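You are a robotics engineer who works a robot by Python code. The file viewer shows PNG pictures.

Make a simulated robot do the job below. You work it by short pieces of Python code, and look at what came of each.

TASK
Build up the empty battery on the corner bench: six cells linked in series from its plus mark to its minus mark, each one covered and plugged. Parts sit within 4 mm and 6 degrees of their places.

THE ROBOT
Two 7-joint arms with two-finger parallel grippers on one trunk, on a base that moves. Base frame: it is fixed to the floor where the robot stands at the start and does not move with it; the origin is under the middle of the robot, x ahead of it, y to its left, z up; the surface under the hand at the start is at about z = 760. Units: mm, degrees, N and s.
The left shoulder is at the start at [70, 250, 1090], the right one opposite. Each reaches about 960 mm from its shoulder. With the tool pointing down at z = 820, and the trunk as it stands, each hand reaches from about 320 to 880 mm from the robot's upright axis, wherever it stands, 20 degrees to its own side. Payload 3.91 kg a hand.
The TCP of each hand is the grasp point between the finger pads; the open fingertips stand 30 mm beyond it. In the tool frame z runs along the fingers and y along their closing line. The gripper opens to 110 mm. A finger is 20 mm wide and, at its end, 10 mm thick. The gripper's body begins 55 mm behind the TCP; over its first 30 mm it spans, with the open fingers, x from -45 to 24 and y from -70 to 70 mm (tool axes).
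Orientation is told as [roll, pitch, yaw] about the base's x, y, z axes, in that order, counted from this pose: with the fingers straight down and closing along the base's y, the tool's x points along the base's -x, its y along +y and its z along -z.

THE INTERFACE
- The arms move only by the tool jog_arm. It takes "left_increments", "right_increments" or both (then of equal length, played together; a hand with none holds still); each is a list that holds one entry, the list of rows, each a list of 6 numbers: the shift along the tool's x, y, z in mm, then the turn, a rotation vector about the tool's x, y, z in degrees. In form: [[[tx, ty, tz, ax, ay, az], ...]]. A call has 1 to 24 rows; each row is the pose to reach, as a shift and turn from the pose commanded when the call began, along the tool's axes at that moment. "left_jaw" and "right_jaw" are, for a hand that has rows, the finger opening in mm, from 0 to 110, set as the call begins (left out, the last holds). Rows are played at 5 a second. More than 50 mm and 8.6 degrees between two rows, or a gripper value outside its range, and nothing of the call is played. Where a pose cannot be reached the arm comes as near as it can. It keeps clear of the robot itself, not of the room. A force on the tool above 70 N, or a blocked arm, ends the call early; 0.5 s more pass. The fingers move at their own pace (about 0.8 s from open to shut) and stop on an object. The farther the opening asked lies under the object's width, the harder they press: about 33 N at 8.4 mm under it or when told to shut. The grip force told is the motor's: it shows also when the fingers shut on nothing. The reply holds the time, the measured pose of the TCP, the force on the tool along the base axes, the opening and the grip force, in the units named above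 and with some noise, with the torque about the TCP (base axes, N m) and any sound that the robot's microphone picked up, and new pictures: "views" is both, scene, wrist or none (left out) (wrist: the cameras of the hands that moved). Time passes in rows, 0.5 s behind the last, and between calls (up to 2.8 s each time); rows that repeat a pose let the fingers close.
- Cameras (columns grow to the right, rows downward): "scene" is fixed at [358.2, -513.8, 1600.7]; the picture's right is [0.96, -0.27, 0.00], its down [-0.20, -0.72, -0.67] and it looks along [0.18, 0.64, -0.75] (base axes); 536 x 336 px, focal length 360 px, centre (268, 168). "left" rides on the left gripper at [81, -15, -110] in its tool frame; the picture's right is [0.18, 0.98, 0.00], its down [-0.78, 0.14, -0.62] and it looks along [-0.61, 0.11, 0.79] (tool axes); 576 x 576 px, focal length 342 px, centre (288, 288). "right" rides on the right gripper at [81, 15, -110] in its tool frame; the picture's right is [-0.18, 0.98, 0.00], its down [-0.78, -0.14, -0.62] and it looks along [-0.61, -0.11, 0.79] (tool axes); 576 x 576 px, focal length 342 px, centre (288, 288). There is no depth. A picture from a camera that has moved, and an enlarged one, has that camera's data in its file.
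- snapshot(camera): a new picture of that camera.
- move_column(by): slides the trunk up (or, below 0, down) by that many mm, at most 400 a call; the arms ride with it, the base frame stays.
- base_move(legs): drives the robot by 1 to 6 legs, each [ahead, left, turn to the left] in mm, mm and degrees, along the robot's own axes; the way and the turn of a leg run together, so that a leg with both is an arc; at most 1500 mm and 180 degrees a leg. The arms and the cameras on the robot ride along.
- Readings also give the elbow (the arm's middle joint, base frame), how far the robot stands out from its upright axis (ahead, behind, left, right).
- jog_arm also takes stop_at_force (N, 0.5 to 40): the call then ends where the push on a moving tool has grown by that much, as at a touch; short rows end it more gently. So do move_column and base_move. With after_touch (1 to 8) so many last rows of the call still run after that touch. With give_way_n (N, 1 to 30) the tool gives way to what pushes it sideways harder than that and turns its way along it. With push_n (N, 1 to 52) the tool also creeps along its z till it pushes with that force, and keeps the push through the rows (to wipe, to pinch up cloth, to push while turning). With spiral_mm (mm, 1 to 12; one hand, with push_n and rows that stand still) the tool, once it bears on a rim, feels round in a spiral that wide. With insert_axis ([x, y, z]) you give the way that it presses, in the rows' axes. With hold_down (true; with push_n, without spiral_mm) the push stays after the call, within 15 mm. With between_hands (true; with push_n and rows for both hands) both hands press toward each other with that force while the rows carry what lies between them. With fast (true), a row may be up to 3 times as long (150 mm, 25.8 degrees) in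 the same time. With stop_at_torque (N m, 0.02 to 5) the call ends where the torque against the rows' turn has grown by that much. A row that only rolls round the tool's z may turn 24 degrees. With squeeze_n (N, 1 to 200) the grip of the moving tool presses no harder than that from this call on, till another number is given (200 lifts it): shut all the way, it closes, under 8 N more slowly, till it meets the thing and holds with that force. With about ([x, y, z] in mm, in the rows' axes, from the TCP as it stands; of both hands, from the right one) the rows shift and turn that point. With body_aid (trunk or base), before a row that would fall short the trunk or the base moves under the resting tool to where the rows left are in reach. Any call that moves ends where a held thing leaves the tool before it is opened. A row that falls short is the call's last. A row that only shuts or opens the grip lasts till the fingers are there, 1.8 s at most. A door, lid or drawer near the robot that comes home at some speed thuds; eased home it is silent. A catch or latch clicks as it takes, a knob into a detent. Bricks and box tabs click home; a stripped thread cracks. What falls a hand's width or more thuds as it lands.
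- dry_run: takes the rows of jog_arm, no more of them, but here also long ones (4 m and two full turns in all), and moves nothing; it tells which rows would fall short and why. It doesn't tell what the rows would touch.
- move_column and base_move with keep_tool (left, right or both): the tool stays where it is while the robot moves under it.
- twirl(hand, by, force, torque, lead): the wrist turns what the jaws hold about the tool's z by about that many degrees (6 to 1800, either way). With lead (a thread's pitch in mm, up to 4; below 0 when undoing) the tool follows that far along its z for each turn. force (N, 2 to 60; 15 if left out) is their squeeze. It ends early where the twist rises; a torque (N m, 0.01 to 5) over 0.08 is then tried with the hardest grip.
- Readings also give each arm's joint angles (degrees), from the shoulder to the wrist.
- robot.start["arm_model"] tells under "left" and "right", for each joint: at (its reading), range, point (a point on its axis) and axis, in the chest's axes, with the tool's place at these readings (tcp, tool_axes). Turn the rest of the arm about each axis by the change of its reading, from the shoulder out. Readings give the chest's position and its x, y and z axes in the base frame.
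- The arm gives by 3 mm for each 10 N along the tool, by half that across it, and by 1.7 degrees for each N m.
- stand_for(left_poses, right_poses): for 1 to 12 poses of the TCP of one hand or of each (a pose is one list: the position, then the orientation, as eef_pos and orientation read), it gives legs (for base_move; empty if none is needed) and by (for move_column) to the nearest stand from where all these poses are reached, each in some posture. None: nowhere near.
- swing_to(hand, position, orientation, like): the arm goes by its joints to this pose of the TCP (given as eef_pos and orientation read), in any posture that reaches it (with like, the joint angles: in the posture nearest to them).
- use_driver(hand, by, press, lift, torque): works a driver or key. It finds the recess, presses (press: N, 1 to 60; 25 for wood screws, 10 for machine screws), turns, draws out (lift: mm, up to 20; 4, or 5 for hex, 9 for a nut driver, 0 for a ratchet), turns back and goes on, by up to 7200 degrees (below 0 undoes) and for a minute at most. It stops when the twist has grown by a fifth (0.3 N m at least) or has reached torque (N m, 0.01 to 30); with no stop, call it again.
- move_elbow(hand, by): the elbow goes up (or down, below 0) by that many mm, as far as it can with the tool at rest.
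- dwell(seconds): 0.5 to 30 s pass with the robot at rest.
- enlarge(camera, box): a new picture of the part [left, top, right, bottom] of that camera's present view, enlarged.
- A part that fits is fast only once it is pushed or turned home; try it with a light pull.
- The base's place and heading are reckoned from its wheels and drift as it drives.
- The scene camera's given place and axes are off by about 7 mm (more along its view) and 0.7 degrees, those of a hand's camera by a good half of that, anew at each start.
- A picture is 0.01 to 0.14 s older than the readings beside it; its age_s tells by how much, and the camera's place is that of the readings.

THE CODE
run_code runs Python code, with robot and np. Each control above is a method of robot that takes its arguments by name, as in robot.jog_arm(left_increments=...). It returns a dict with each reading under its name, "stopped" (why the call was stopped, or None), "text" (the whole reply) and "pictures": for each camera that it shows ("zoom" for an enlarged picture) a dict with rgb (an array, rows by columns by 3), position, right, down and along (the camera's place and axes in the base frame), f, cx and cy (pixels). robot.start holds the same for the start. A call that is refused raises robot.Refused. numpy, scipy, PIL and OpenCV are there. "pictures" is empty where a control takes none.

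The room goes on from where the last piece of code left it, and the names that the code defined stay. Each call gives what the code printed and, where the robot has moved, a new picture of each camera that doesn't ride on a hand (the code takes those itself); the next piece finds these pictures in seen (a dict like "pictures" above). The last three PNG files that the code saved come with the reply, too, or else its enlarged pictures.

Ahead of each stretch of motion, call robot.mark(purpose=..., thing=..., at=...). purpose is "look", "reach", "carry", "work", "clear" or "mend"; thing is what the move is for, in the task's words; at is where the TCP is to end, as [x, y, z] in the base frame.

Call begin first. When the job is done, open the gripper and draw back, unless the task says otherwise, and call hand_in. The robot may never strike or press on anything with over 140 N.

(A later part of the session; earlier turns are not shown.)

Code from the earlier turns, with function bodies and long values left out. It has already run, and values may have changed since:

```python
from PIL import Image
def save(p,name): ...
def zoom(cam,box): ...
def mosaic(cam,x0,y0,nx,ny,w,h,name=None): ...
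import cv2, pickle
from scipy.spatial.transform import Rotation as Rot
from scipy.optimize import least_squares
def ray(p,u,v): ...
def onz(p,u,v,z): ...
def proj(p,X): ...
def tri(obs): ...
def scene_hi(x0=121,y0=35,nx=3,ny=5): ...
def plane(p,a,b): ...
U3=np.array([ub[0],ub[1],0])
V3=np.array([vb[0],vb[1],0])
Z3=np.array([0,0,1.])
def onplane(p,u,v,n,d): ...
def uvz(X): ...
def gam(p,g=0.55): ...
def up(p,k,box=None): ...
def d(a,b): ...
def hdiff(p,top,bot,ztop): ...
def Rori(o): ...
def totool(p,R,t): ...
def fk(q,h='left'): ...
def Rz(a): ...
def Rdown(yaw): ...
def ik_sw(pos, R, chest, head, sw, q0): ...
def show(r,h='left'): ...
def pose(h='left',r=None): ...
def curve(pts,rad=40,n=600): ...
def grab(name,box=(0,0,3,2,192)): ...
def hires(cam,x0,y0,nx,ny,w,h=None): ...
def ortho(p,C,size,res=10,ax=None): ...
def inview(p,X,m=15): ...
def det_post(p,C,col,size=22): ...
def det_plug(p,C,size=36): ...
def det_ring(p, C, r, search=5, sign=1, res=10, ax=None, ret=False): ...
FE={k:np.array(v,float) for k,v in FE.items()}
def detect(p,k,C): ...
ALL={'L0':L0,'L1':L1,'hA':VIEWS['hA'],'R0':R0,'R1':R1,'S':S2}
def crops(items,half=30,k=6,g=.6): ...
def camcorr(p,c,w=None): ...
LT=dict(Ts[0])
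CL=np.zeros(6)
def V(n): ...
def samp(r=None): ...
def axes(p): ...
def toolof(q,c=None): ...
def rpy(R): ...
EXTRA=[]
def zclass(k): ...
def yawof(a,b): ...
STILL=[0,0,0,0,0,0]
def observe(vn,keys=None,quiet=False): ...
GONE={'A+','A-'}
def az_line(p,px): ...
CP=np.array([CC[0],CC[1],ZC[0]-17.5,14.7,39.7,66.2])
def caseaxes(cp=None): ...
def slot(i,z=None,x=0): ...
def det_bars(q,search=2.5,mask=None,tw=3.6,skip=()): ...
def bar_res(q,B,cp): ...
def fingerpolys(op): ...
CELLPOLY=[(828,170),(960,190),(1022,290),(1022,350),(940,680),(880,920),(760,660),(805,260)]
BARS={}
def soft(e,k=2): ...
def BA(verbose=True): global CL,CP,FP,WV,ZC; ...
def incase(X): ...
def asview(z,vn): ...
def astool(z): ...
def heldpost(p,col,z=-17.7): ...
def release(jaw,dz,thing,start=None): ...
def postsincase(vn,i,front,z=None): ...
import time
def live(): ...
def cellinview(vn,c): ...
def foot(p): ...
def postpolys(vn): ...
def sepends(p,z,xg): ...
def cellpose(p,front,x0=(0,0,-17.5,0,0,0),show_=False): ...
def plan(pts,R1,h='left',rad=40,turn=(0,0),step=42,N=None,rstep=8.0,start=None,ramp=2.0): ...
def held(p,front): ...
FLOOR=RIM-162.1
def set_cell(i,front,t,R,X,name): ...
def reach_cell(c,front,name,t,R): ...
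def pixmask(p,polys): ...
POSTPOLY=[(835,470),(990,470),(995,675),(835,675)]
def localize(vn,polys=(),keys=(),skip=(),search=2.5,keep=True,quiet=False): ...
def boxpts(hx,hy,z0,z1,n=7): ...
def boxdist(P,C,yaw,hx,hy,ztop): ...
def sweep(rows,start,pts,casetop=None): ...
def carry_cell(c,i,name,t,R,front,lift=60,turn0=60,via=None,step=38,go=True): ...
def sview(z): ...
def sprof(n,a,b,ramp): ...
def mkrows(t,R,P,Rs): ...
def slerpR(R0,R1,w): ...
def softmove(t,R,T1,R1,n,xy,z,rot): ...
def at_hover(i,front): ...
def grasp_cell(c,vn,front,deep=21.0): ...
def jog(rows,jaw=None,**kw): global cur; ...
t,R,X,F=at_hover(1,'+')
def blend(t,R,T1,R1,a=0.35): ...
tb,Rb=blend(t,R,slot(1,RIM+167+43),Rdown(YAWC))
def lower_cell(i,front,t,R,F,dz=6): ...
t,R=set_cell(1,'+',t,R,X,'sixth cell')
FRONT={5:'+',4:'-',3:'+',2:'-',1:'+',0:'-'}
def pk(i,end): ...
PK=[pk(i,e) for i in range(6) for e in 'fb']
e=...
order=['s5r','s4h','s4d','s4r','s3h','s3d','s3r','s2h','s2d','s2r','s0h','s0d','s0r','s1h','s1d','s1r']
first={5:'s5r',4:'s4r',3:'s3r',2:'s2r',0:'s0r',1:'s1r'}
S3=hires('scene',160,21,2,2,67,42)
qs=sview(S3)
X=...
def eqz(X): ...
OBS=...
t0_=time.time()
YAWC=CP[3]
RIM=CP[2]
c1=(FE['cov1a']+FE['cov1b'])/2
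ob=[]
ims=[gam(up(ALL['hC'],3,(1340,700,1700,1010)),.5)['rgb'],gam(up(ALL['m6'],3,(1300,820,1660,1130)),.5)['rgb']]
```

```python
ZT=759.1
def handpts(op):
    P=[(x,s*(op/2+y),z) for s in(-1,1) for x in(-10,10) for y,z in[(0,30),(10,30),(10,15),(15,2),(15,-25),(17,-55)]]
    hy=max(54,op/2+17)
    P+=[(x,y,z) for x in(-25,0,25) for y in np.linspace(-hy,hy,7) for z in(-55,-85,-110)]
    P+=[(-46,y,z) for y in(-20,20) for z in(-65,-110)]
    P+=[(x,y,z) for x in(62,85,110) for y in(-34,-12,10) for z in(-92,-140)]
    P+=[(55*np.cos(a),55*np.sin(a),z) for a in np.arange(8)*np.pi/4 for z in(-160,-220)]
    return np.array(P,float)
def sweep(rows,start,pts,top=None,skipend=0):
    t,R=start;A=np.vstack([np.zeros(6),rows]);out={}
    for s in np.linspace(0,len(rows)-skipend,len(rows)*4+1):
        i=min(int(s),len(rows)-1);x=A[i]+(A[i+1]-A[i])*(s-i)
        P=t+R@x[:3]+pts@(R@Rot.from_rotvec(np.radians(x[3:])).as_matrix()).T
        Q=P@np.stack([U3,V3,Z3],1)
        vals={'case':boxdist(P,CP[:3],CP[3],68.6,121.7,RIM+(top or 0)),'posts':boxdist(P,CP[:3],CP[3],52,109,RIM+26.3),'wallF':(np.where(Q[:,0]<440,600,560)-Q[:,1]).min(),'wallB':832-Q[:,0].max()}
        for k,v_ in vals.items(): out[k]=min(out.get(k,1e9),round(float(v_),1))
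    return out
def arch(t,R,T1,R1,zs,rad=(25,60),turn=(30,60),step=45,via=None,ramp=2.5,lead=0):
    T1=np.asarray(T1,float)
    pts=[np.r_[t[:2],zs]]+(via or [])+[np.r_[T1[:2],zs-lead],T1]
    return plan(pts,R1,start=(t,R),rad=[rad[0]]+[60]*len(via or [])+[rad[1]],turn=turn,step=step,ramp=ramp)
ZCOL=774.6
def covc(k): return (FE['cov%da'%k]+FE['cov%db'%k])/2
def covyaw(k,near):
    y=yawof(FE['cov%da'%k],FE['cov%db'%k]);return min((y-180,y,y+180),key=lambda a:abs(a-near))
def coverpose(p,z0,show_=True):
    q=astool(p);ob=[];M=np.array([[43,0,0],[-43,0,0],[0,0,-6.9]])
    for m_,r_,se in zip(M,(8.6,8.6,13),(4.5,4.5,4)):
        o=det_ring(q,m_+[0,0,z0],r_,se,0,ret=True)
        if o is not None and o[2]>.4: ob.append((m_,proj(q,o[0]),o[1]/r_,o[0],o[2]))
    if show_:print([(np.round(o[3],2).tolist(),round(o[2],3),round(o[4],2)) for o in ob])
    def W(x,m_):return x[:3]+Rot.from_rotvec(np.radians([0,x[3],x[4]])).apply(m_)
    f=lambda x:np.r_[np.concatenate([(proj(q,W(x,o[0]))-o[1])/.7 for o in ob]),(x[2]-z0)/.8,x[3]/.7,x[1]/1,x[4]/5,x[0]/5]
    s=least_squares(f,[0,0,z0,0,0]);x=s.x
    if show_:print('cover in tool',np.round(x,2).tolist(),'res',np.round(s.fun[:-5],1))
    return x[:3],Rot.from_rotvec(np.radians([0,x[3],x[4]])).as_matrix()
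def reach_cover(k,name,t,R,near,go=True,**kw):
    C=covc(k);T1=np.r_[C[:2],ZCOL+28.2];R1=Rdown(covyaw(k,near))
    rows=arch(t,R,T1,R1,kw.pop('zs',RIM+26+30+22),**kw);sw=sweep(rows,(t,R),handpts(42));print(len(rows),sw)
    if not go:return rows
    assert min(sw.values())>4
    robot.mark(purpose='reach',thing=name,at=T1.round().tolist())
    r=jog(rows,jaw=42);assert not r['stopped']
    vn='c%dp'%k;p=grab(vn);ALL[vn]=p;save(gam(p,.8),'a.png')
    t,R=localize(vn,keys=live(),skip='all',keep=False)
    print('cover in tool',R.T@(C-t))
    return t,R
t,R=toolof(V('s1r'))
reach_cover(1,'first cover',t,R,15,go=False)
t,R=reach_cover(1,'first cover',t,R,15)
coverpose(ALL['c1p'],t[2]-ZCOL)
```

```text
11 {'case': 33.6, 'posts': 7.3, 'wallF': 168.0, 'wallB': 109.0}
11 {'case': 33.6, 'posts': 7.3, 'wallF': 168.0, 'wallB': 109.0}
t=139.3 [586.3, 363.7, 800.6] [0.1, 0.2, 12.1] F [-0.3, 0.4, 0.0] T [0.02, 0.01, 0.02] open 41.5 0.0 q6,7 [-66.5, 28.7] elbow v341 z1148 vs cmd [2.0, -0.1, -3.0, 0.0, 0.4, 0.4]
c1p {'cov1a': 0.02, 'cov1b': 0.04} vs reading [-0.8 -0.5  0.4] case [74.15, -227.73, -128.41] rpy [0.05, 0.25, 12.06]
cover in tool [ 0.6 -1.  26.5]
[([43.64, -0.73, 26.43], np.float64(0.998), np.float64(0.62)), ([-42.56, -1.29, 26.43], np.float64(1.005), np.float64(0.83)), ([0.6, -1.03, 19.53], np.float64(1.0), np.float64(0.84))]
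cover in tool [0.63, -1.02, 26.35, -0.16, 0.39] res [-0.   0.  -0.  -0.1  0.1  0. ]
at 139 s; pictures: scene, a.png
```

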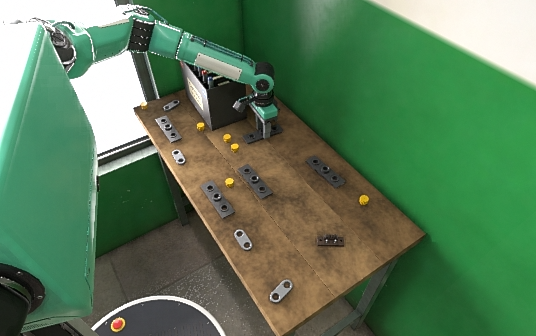

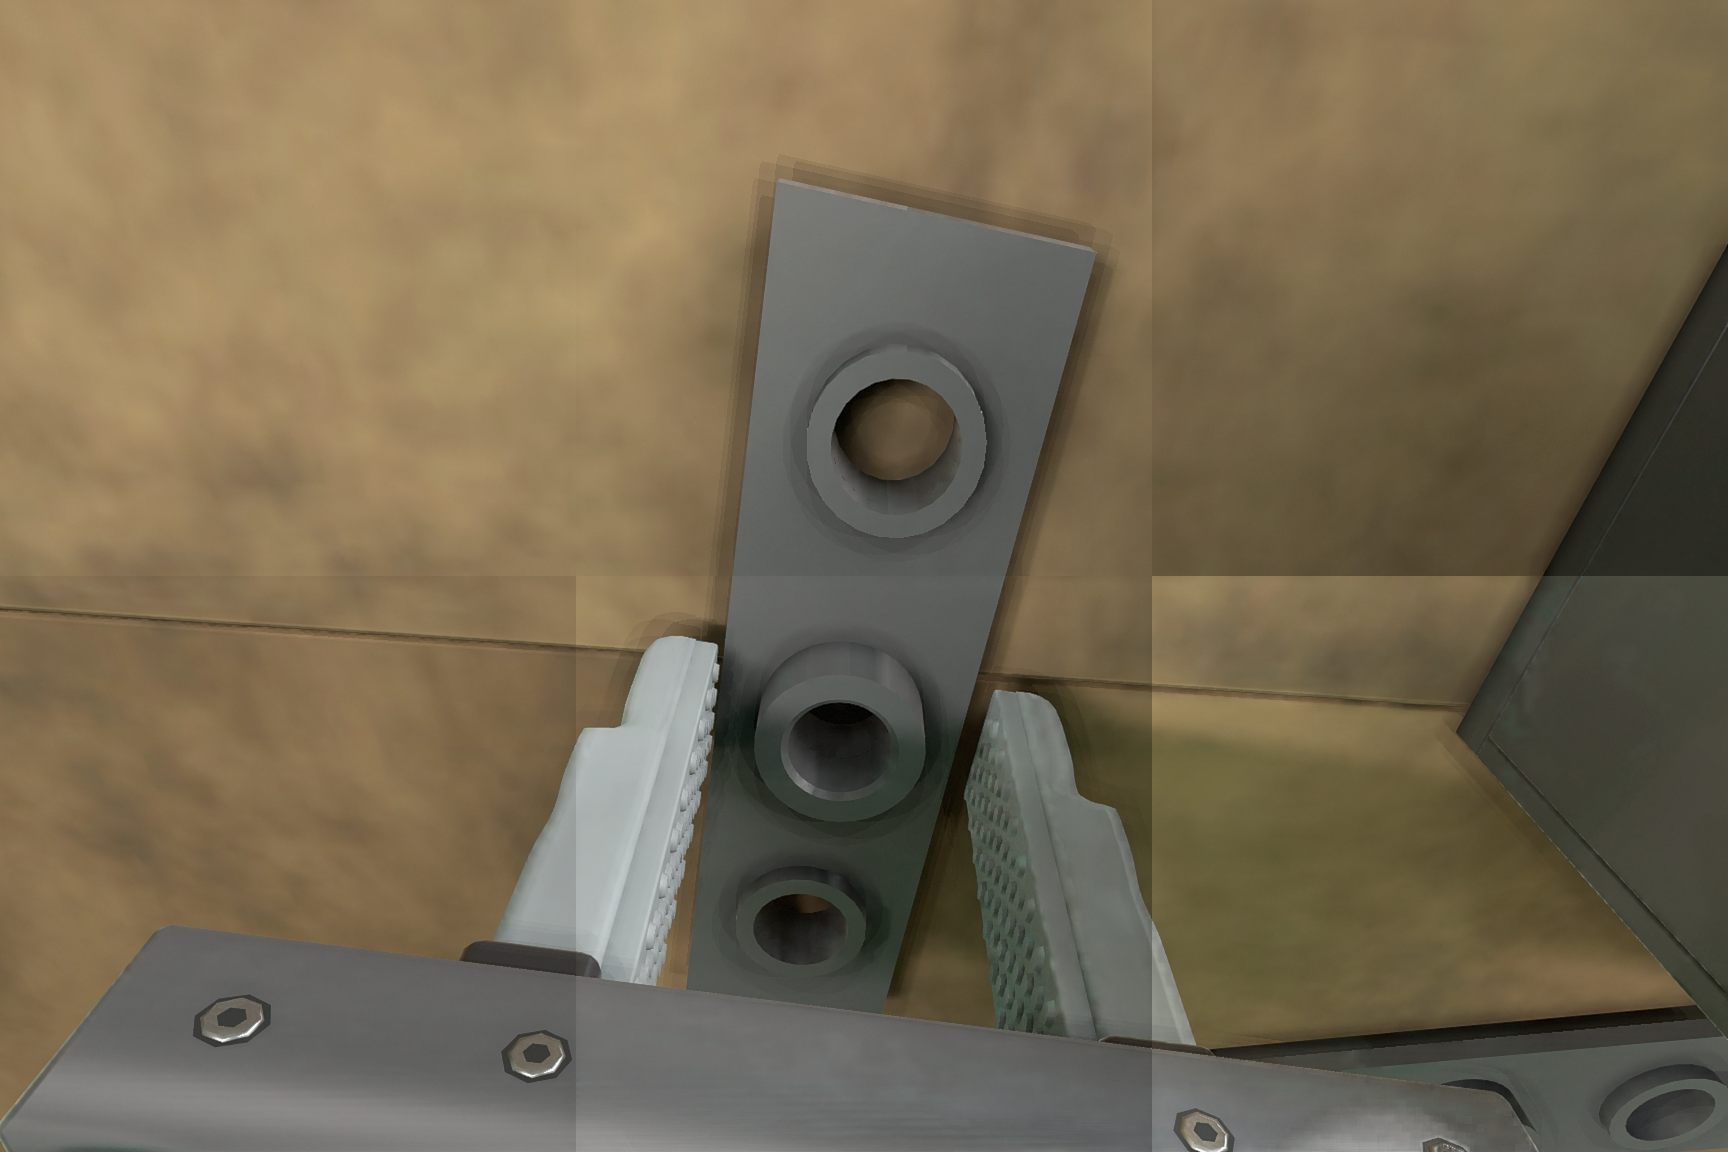

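```python
q=astool(ALL['c1p'])
for z in (29,30,31): print(z,[np.round(onplane(q,*px,Z3,z),1).tolist() for px in((779,183),(1094,253),(688,988),(886,1008))])
r=jog([[0.5,-0.8,-1.8,0,0,0]]*2)
def grip_cover(k):
    r=jog([STILL]*2,jaw=0);GONE.update({'cov%da'%k,'cov%db'%k});assert 23<r['left_opening']<28
    vn='c%dg'%k;p=grab(vn);ALL[vn]=p;save(gam(p,.8),'a.png')
    c,Rc=coverpose(p,28.0)
    return c,Rc
c,Rc=grip_cover(1)
```

```text
29 [[69.7, -19.8, 29.0], [69.5, 18.3, 29.0], [-63.7, -20.6, 29.0], [-62.3, 18.4, 29.0]]
30 [[69.6, -19.8, 30.0], [69.4, 18.5, 30.0], [-64.7, -20.7, 30.0], [-63.3, 18.6, 30.0]]
31 [[69.6, -19.9, 31.0], [69.3, 18.8, 31.0], [-65.8, -20.8, 31.0], [-64.3, 18.8, 31.0]]
t=140.0 [584.8, 361.7, 803.5] [0.1, 0.1, 12.1] F [-0.6, 0.0, 0.7] T [-0.03, 0.01, -0.01] open 41.5 0.1 q6,7 [-66.7, 29.0] elbow v341 z1148 vs cmd [0.9, -1.2, -1.9, 0.0, 0.3, 0.4]
t=140.7 [585.5, 362.8, 804.0] [-0.2, -0.2, 12.2] F [-0.4, -0.2, 0.2] T [0.01, -0.05, 0.01] open 25.0 32.8 q6,7 [-66.4, 28.9] elbow v342 z1147 vs cmd [1.6, -0.1, -1.4, -0.2, -0.1, 0.5]
  > left_mean force: [-0.18, 0.09, 0.16]
  > right_mean force: [-0.22, -0.19, 0.41]
[([43.86, 0.39, 28.0], np.float64(0.993), np.float64(0.68)), ([-41.28, -0.29, 28.0], np.float64(0.99), np.float64(0.87)), ([1.23, 0.04, 21.1], np.float64(0.99), np.float64(0.61))]
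cover in tool [0.75, 0.11, 28.79, 0.38, 0.42] res [ 0.  -0.3 -0.   0.1 -0.   0.3]
at 141 s; pictures: scene, a.png
```

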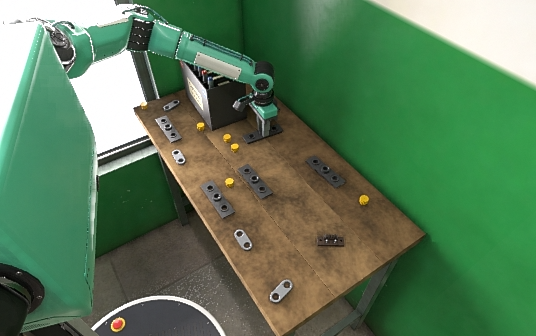

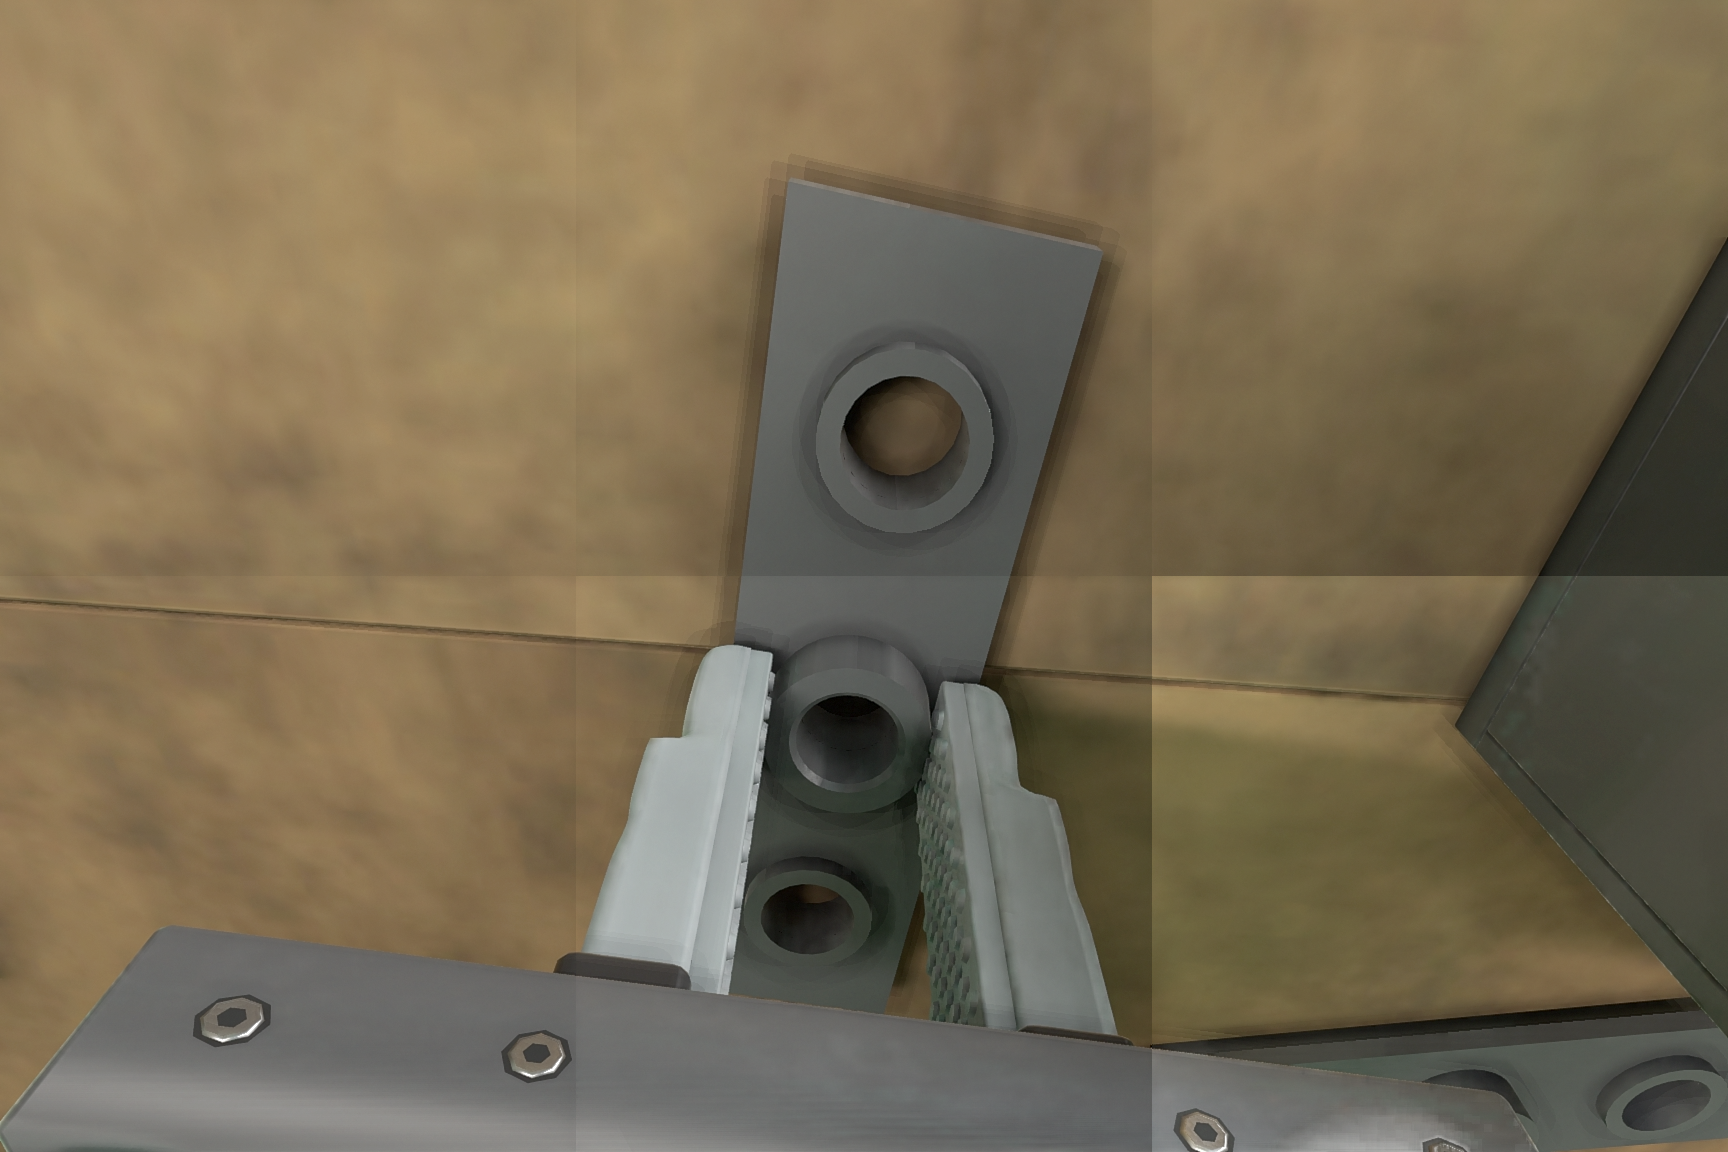

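```python
def toolfor(C,Rw,c,Rc):
    R1=Rw@Rc.T;return np.asarray(C)-R1@c,R1
def posts(i): return FE[pk(i,'f')],FE[pk(i,'b')]
def covpts(c):
    return np.array([(x,y,z) for x in np.linspace(-69,69,7) for y in(-20,0,20) for z in(0,15.5)])+c
def covpoly(c,Rc):
    T_=camcorr(LT,CL);P=np.array([(x,y,z) for x in(-69,69) for y in(-20,20) for z in(3,9)])@Rc.T+c
    return cv2.convexHull(np.float32(proj(T_,P)))[:,0]
COVERED=[]
def skipbars():
    s=set()
    for i in COVERED:s|={(1,i),(1,i+1)}
    if COVERED:s|={(0,-1),(0,1)}
    return tuple(s)
def report(t,R,c,Rc,i):
    out=[]
    for x,P in zip((43,-43),posts(i)): out.append(np.round(incase(t+R@(c+Rc@[x,0,0]))-incase(P),2).tolist())
    print('holes vs posts',out,'cover vs slot',np.round(incase(t+R@c)-incase(slot(i)),2).tolist(),'rpy',np.round(rpy(R@Rc),2).tolist());return np.array(out)
def carry_cover(k,i,name,c,Rc,go=True,**kw):
    t,R=pose();a,b=posts(i);C=(a+b)/2;C[2]=RIM+48
    T1,R1=toolfor(C,Rdown(yawof(a,b)),c,Rc)
    rows=arch(t,R,T1,R1,T1[2]+kw.pop('over',16),**{**dict(rad=(60,16),turn=(40,50)),**kw});rows.append(rows[-1])
    sw=sweep(rows,(t,R),np.vstack([handpts(26),covpts(c)]));print(len(rows),sw)
    if not go:return rows
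    assert min(sw.values())>4
    robot.mark(purpose='carry',thing=name+' onto its cell',at=slot(i,RIM+37).round().tolist())
    r=jog(rows);assert not r['stopped']
    vn='c%dh'%k;p=grab(vn);ALL[vn]=p;save(gam(p,.7),'a.png')
    c,Rc=coverpose(p,c[2])
    t,R=localize(vn,[covpoly(c,Rc)]+postpolys(vn)*0,keys=PK+live(),skip=skipbars(),keep=False)
    report(t,R,c,Rc,i)
    return t,R,c,Rc,T1,R1
t,R,c,Rc,T1,R1=carry_cover(1,0,'first cover',c,Rc)
```

```text
12 {'case': 32.0, 'posts': 5.9, 'wallF': 209.7, 'wallB': 93.0}
t=143.3 [484.6, 467.1, 1006.9] [0.0, -0.4, 14.9] F [-1.0, 0.7, -0.6] T [-0.04, 0.02, 0.0] open 25.0 32.4 q6,7 [-74.3, 22.6] elbow v431 z1296 vs cmd [2.3, -0.3, -1.2, -0.2, -0.1, 0.2]
[([43.62, 0.43, 28.79], np.float64(1.001), np.float64(0.81)), ([-42.0, -0.23, 28.79], np.float64(0.997), np.float64(0.92)), ([0.71, 0.09, 21.89], np.float64(0.995), np.float64(0.45))]
cover in tool [0.62, 0.11, 29.0, 0.27, 0.42] res [-0.  -0.  -0.   0.1  0.  -0. ]
c1h {'bars': (67, 0.09), 'p1f+': 0.07, 'p2f-': 0.05, 'p2b+': 0.03, 'p3f+': 0.02, 'p3b-': 0.03, 'p4b+': 0.03, 'plug1': 0.08, 'plug2': 0.08} vs reading [-0.1 -0.5 -0.1] case [2.95, -101.92, 77.36] rpy [0.1, -0.33, 14.98]
holes vs posts [[1.88, -0.7, 22.09], [1.89, -1.11, 22.19]] cover vs slot [2.5, -1.86, 48.36] rpy [0.1, -0.06, 14.56]
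at 143 s; pictures: scene, a.png
```

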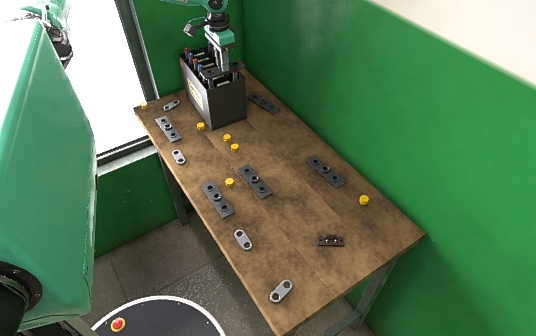

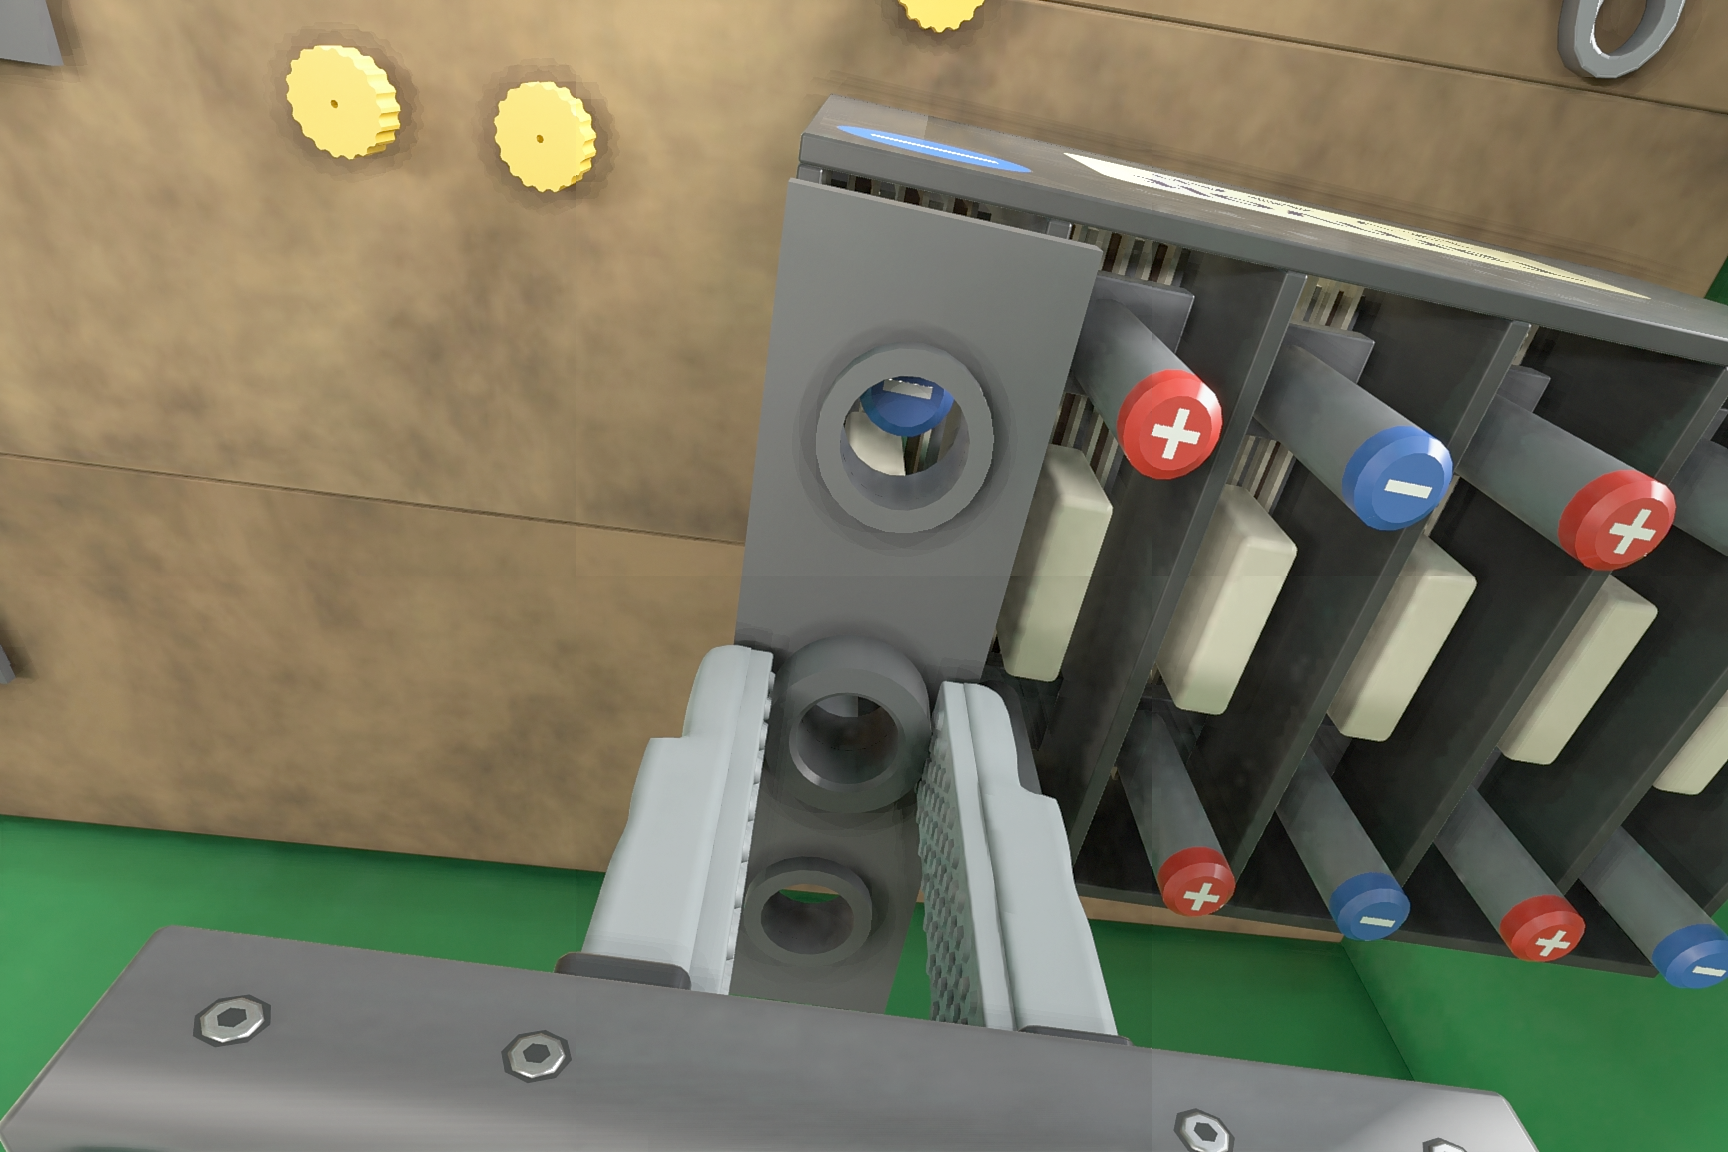

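```python
def seat_cover(k,i,t,R,c,Rc,T1,R1,zend=6.0,force=6):
    a,b=posts(i);C=(a+b)/2;Cs=slot(i);yw=yawof(a,b)
    tb,Rb=blend(t,R,T1,R1,0.15)
    Cm=C*.7+Cs*.3;Ce=C*.4+Cs*.6;Rw=Rdown((yw+YAWC)/2)
    P=[toolfor(np.r_[Cm[:2],RIM+44.5],Rw,c,Rc)[0],toolfor(np.r_[Cm[:2],RIM+34],Rw,c,Rc)[0],toolfor(np.r_[Ce[:2],RIM+20],Rw,c,Rc)[0],toolfor(np.r_[Ce[:2],RIM+zend],Rw,c,Rc)[0]]
    rows=plan(P,Rw@Rc.T,start=(tb,Rb),rad=2,step=5,turn=(0,44.5-zend),ramp=1.5)
    r=jog(rows,stop_at_force=force)
    return look_cover(k,i,c)
def look_cover(k,i,c,tag='s'):
    vn='c%d%s'%(k,tag);p=grab(vn);ALL[vn]=p;save(gam(p,.7),'a.png')
    c,Rc=coverpose(p,c[2])
    t,R=localize(vn,[],keys=PK+live(),skip=skipbars()+((1,i),(1,i+1)),keep=False)
    report(t,R,c,Rc,i)
    return t,R,c,Rc
t,R,c,Rc=seat_cover(1,0,t,R,c,Rc,T1,R1)
S4=hires('scene',180,42,2,2,45,28);save(gam(S4,.6),'b.png')
```

```text
t=146.2 [481.5, 467.9, 967.9] [0.0, -0.4, 14.9] F [0.3, 0.1, -1.4] T [0.02, 0.02, 0.01] open 25.0 33.9 q6,7 [-69.4, 22.7] elbow v427 z1286 vs cmd [0.0, 0.0, 0.0, 0.0, 0.0, 0.0]
  > stopped in row 11 (left hand): the force on the tool changed by as much as was asked; the commanded pose now lies on the row's line, as far along as the tool got
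[([43.55, 0.44, 29.0], np.float64(1.0), np.float64(0.51)), ([-42.0, -0.19, 29.0], np.float64(0.992), np.float64(0.57))]
cover in tool [0.55, 0.15, 29.26, 0.3, 0.39] res [ 0.  -0.1 -0.   0.1]
c1s {'bars': (49, 0.1), 'p0f-': 0.03, 'p1f+': 0.04, 'p2f-': 0.03, 'p4b+': 0.06, 'plug1': 0.04, 'plug2': 0.07} vs reading [ 0.2 -0.2 -0.1] case [0.54, -100.15, 38.33] rpy [0.08, -0.38, 14.99]
holes vs posts [[-0.43, 1.07, -17.22], [-0.43, 0.71, -17.09]] cover vs slot [0.19, -0.07, 9.07] rpy [0.08, -0.09, 14.6]
at 146 s; pictures: scene, a.png, b.png
```

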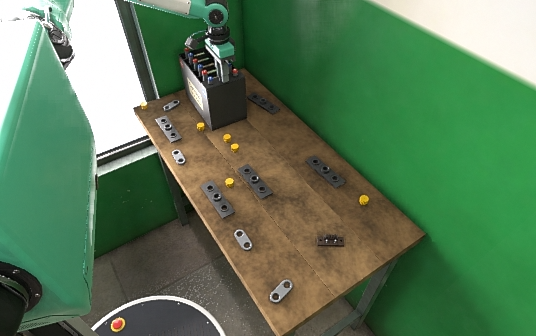

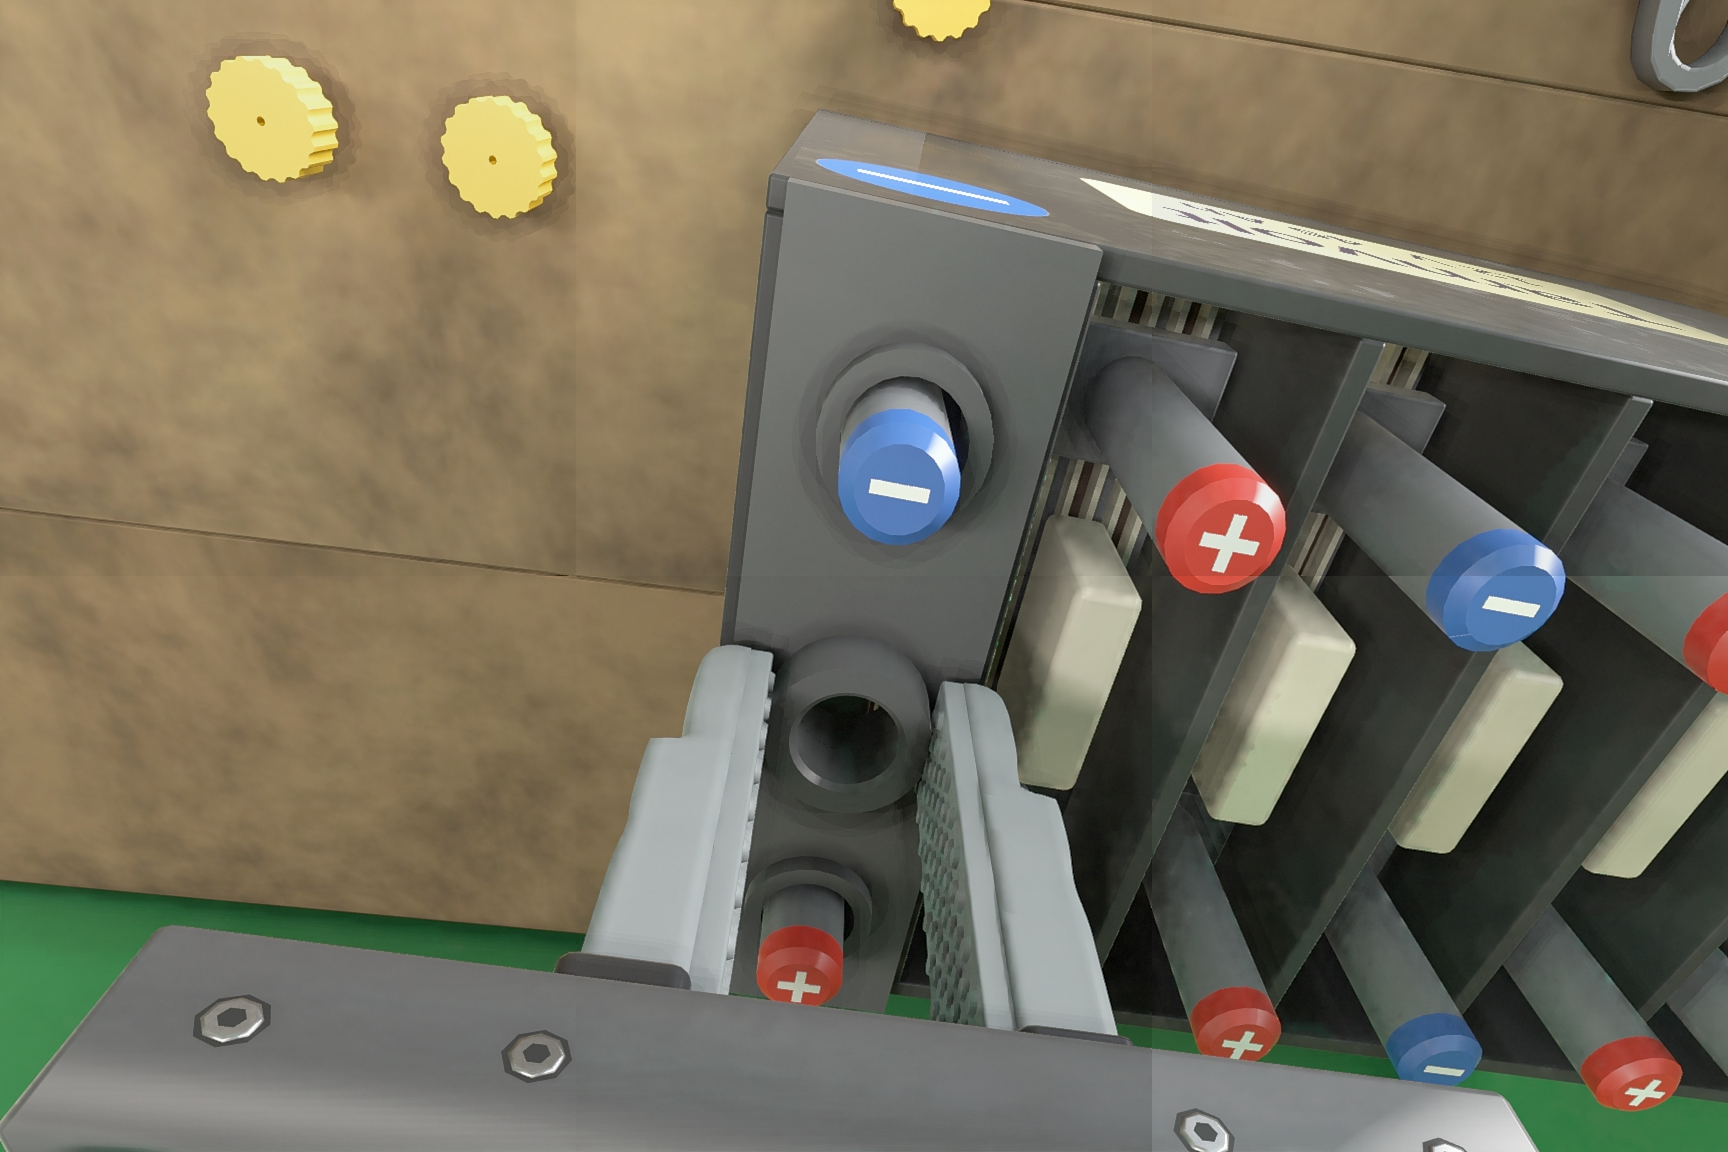

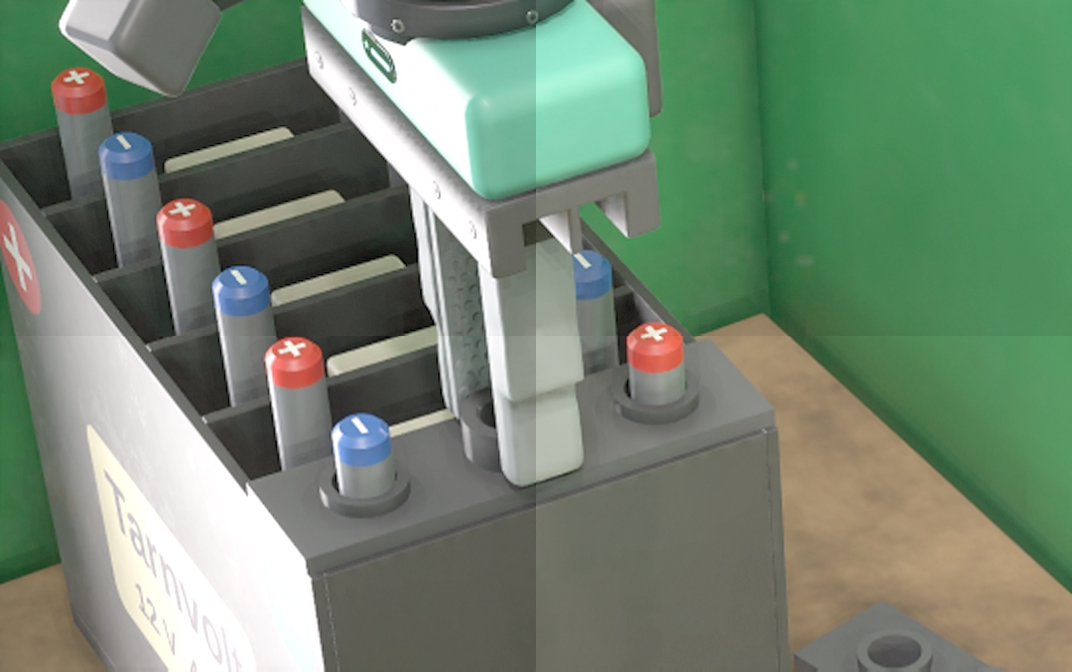

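```python
robot.mark(purpose='work',thing='press the first cover home',at=slot(0,RIM+38).round().tolist())
r=jog([[0,0,z,0,0,0] for z in (2,4,6,8)],stop_at_force=18)
t,R,c,Rc=look_cover(1,0,c,'t')
```

```text
t=147.3 [481.2, 467.6, 967.7] [0.2, -0.6, 15.2] F [-0.3, 2.3, 16.5] T [-0.04, 0.03, -0.03] open 25.0 33.2 q6,7 [-69.1, 22.6] elbow v428 z1286 vs cmd [-0.4, -0.3, 7.8, 0.2, -0.1, 0.3]
[([43.4, 0.49, 29.26], np.float64(1.007), np.float64(0.57)), ([-42.16, -0.21, 29.26], np.float64(0.994), np.float64(0.56)), ([0.41, 0.18, 22.36], np.float64(0.997), np.float64(0.42))]
cover in tool [0.48, 0.16, 29.28, 0.45, 0.42] res [ 0.1  0.1  0.1  0.2 -0.2 -0.3]
c1t {'bars': (50, 0.08), 'p0f-': 0.11, 'p1f+': 0.06, 'p2f-': 0.02, 'p4b+': 0.1, 'plug1': 0.03, 'plug2': 0.07} vs reading [ 0.2 -0.5 -0. ] case [0.06, -100.66, 38.23] rpy [0.17, -0.54, 15.08]
holes vs posts [[-0.77, 0.57, -17.34], [-0.77, 0.31, -17.21]] cover vs slot [-0.16, -0.52, 8.95] rpy [0.17, -0.08, 14.66]
at 147 s; pictures: scene, a.png
```

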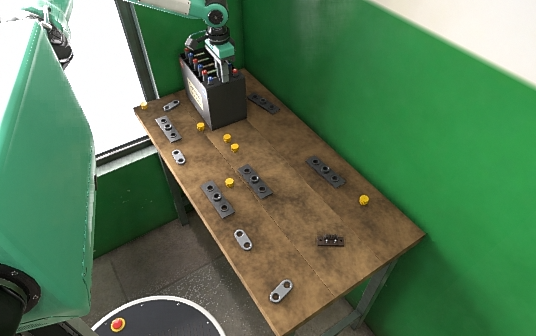

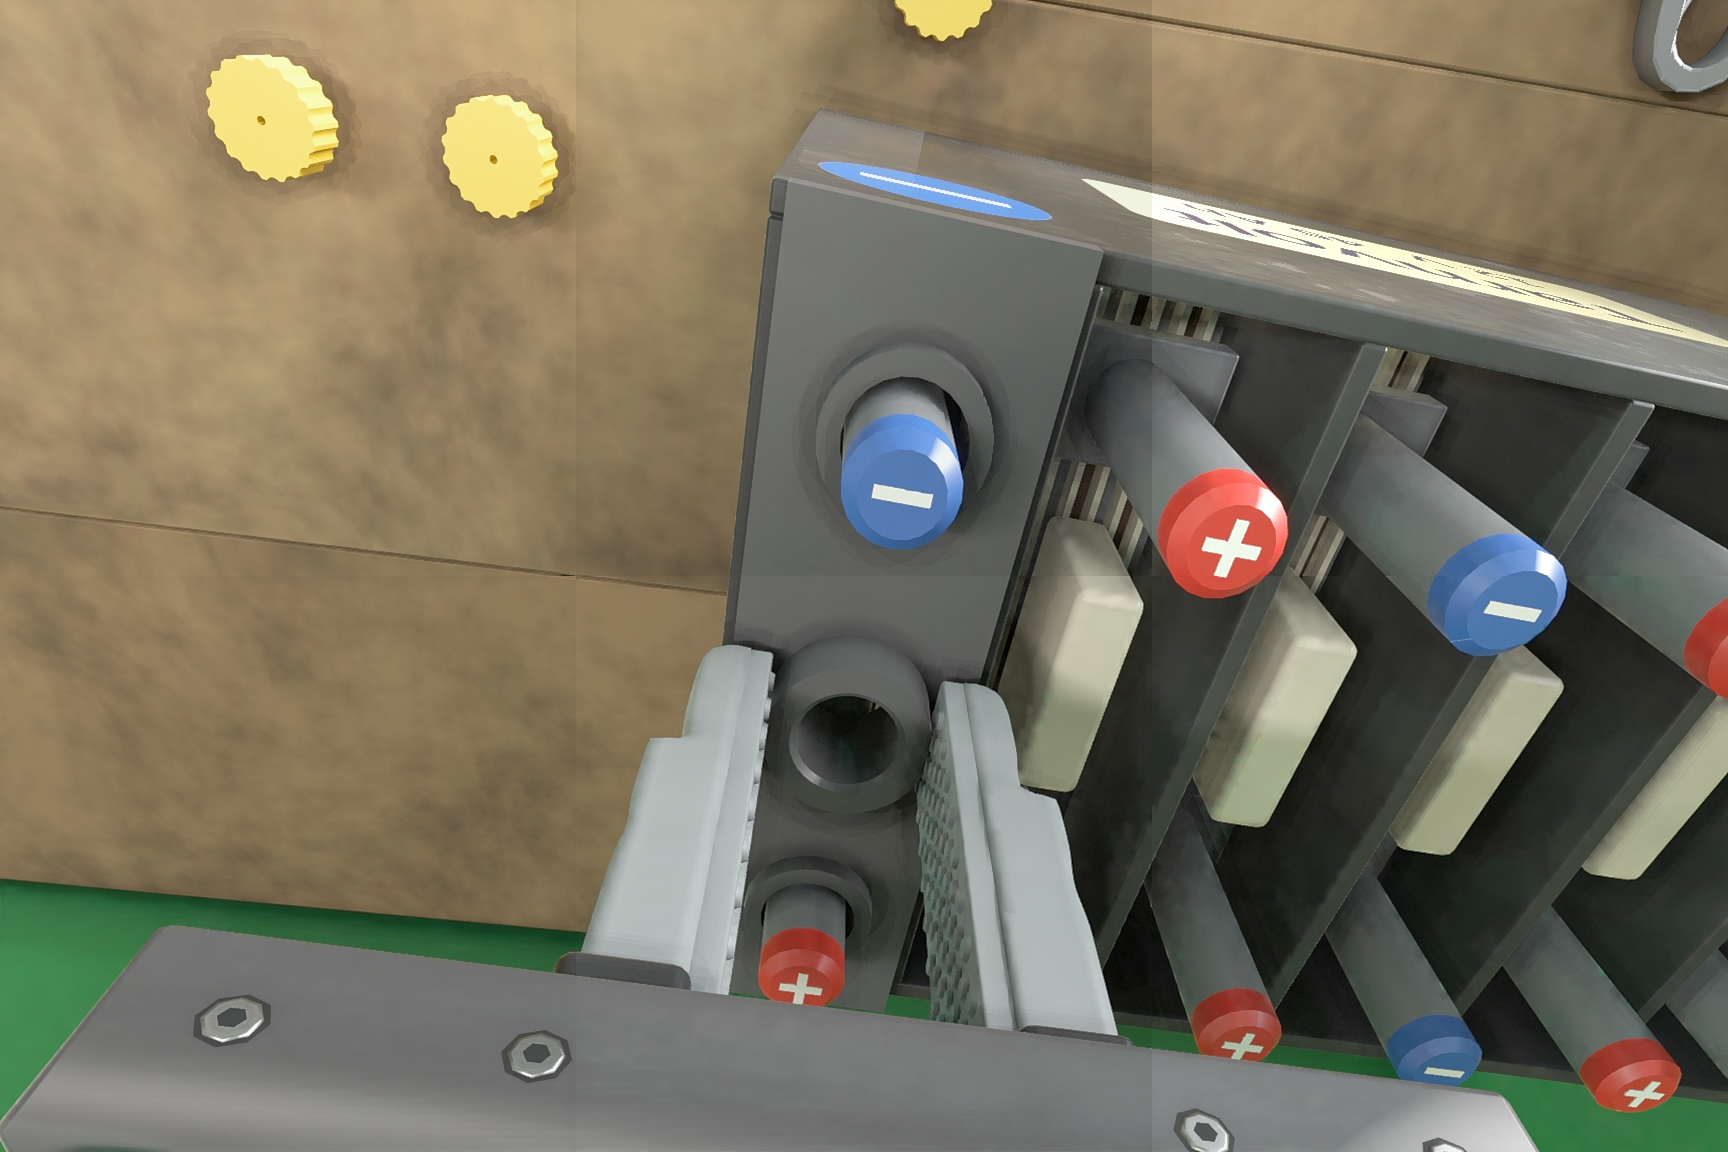

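```python
robot.mark(purpose='clear',thing='first cover',at=slot(0,RIM+72).round().tolist())
r=jog([[0,0,-7,0,0,0]])
r=release(30,34,'first cover');COVERED.append(0)
def reach_cover(k,name,near,go=True,**kw):
    t,R=pose();C=covc(k);T1=np.r_[C[:2],ZCOL+29.0];R1=Rdown(covyaw(k,near))
    rows=arch(t,R,T1,R1,kw.pop('zs',RIM+26+30+22),**kw)
    rows=rows[:-1]+[(np.array(rows[-1])*.75+np.array(rows[-2])*.25).tolist(),rows[-1]]
    sw=sweep(rows,(t,R),handpts(37));print(len(rows),sw)
    if not go:return rows
    assert min(sw.values())>4
    robot.mark(purpose='reach',thing=name,at=T1.round().tolist())
    r=jog(rows,jaw=37);assert not r['stopped']
    vn='c%dp'%k;p=grab(vn);ALL[vn]=p;save(gam(p,.8),'b.png')
    c,Rc=coverpose(p,28.5)
    if not(26.9<c[2]<30.5 and abs(c[0])<3.5 and abs(c[1])<3):
        r=jog([[c[0],c[1],c[2]-28.5,0,0,0]]*2)
    return c,Rc
c,Rc=reach_cover(2,'second cover',-70)
c,Rc=grip_cover(2)
```

```text
t=147.8 [481.2, 467.6, 967.7] [0.2, -0.5, 15.2] F [-0.2, 0.6, 2.8] T [0.04, -0.09, 0.01] open 25.0 33.3 q6,7 [-69.3, 22.9] elbow v424 z1287 vs cmd [-0.3, -0.3, 0.8, 0.2, -0.0, 0.3]
t=149.4 [481.2, 466.8, 1001.1] [0.2, -0.3, 15.0] F [-0.6, 0.5, -0.4] T [0.01, 0.01, 0.0] open 30.0 0.0 q6,7 [-73.2, 22.7] elbow v430 z1298 vs cmd [-0.3, -1.2, 0.2, 0.2, 0.1, 0.1]
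17 {'case': 41.5, 'posts': 15.4, 'wallF': 209.7, 'wallB': 176.0}
t=153.1 [507.0, 164.3, 803.4] [-0.4, 0.0, -71.9] F [0.2, -0.8, 0.1] T [-0.04, -0.02, -0.01] open 36.7 0.0 q6,7 [-72.8, -22.1] elbow v318 z1113 vs cmd [0.5, -2.2, -0.9, 0.0, 0.5, 0.1]
[([44.26, -0.53, 28.5], np.float64(0.994), np.float64(0.88)), ([-40.98, -0.65, 28.5], np.float64(0.991), np.float64(0.9)), ([1.66, -0.61, 21.6], np.float64(0.989), np.float64(0.88))]
cover in tool [1.1, -0.52, 29.37, 0.23, 0.07] res [ 0.  -0.3 -0.1  0.   0.1  0.5]
t=153.9 [506.3, 164.7, 803.4] [-0.4, 0.0, -71.9] F [0.4, 0.2, -0.1] T [0.02, -0.01, 0.01] open 24.8 32.7 q6,7 [-72.8, -22.2] elbow v318 z1113 vs cmd [-0.2, -1.8, -0.9, 0.0, 0.5, 0.1]
  > left_mean force: [0.18, -0.25, -0.02]
  > right_mean force: [-0.19, 0.33, 0.45]
[([44.02, 0.11, 28.0], np.float64(0.994), np.float64(0.92)), ([-41.24, -0.03, 28.0], np.float64(0.99), np.float64(0.86)), ([1.41, 0.01, 21.1], np.float64(0.989), np.float64(0.62))]
cover in tool [0.87, 0.1, 28.84, 0.23, 0.07] res [-0.  -0.3 -0.1  0.   0.1  0.5]
at 154 s; pictures: scene, b.png, a.png
```

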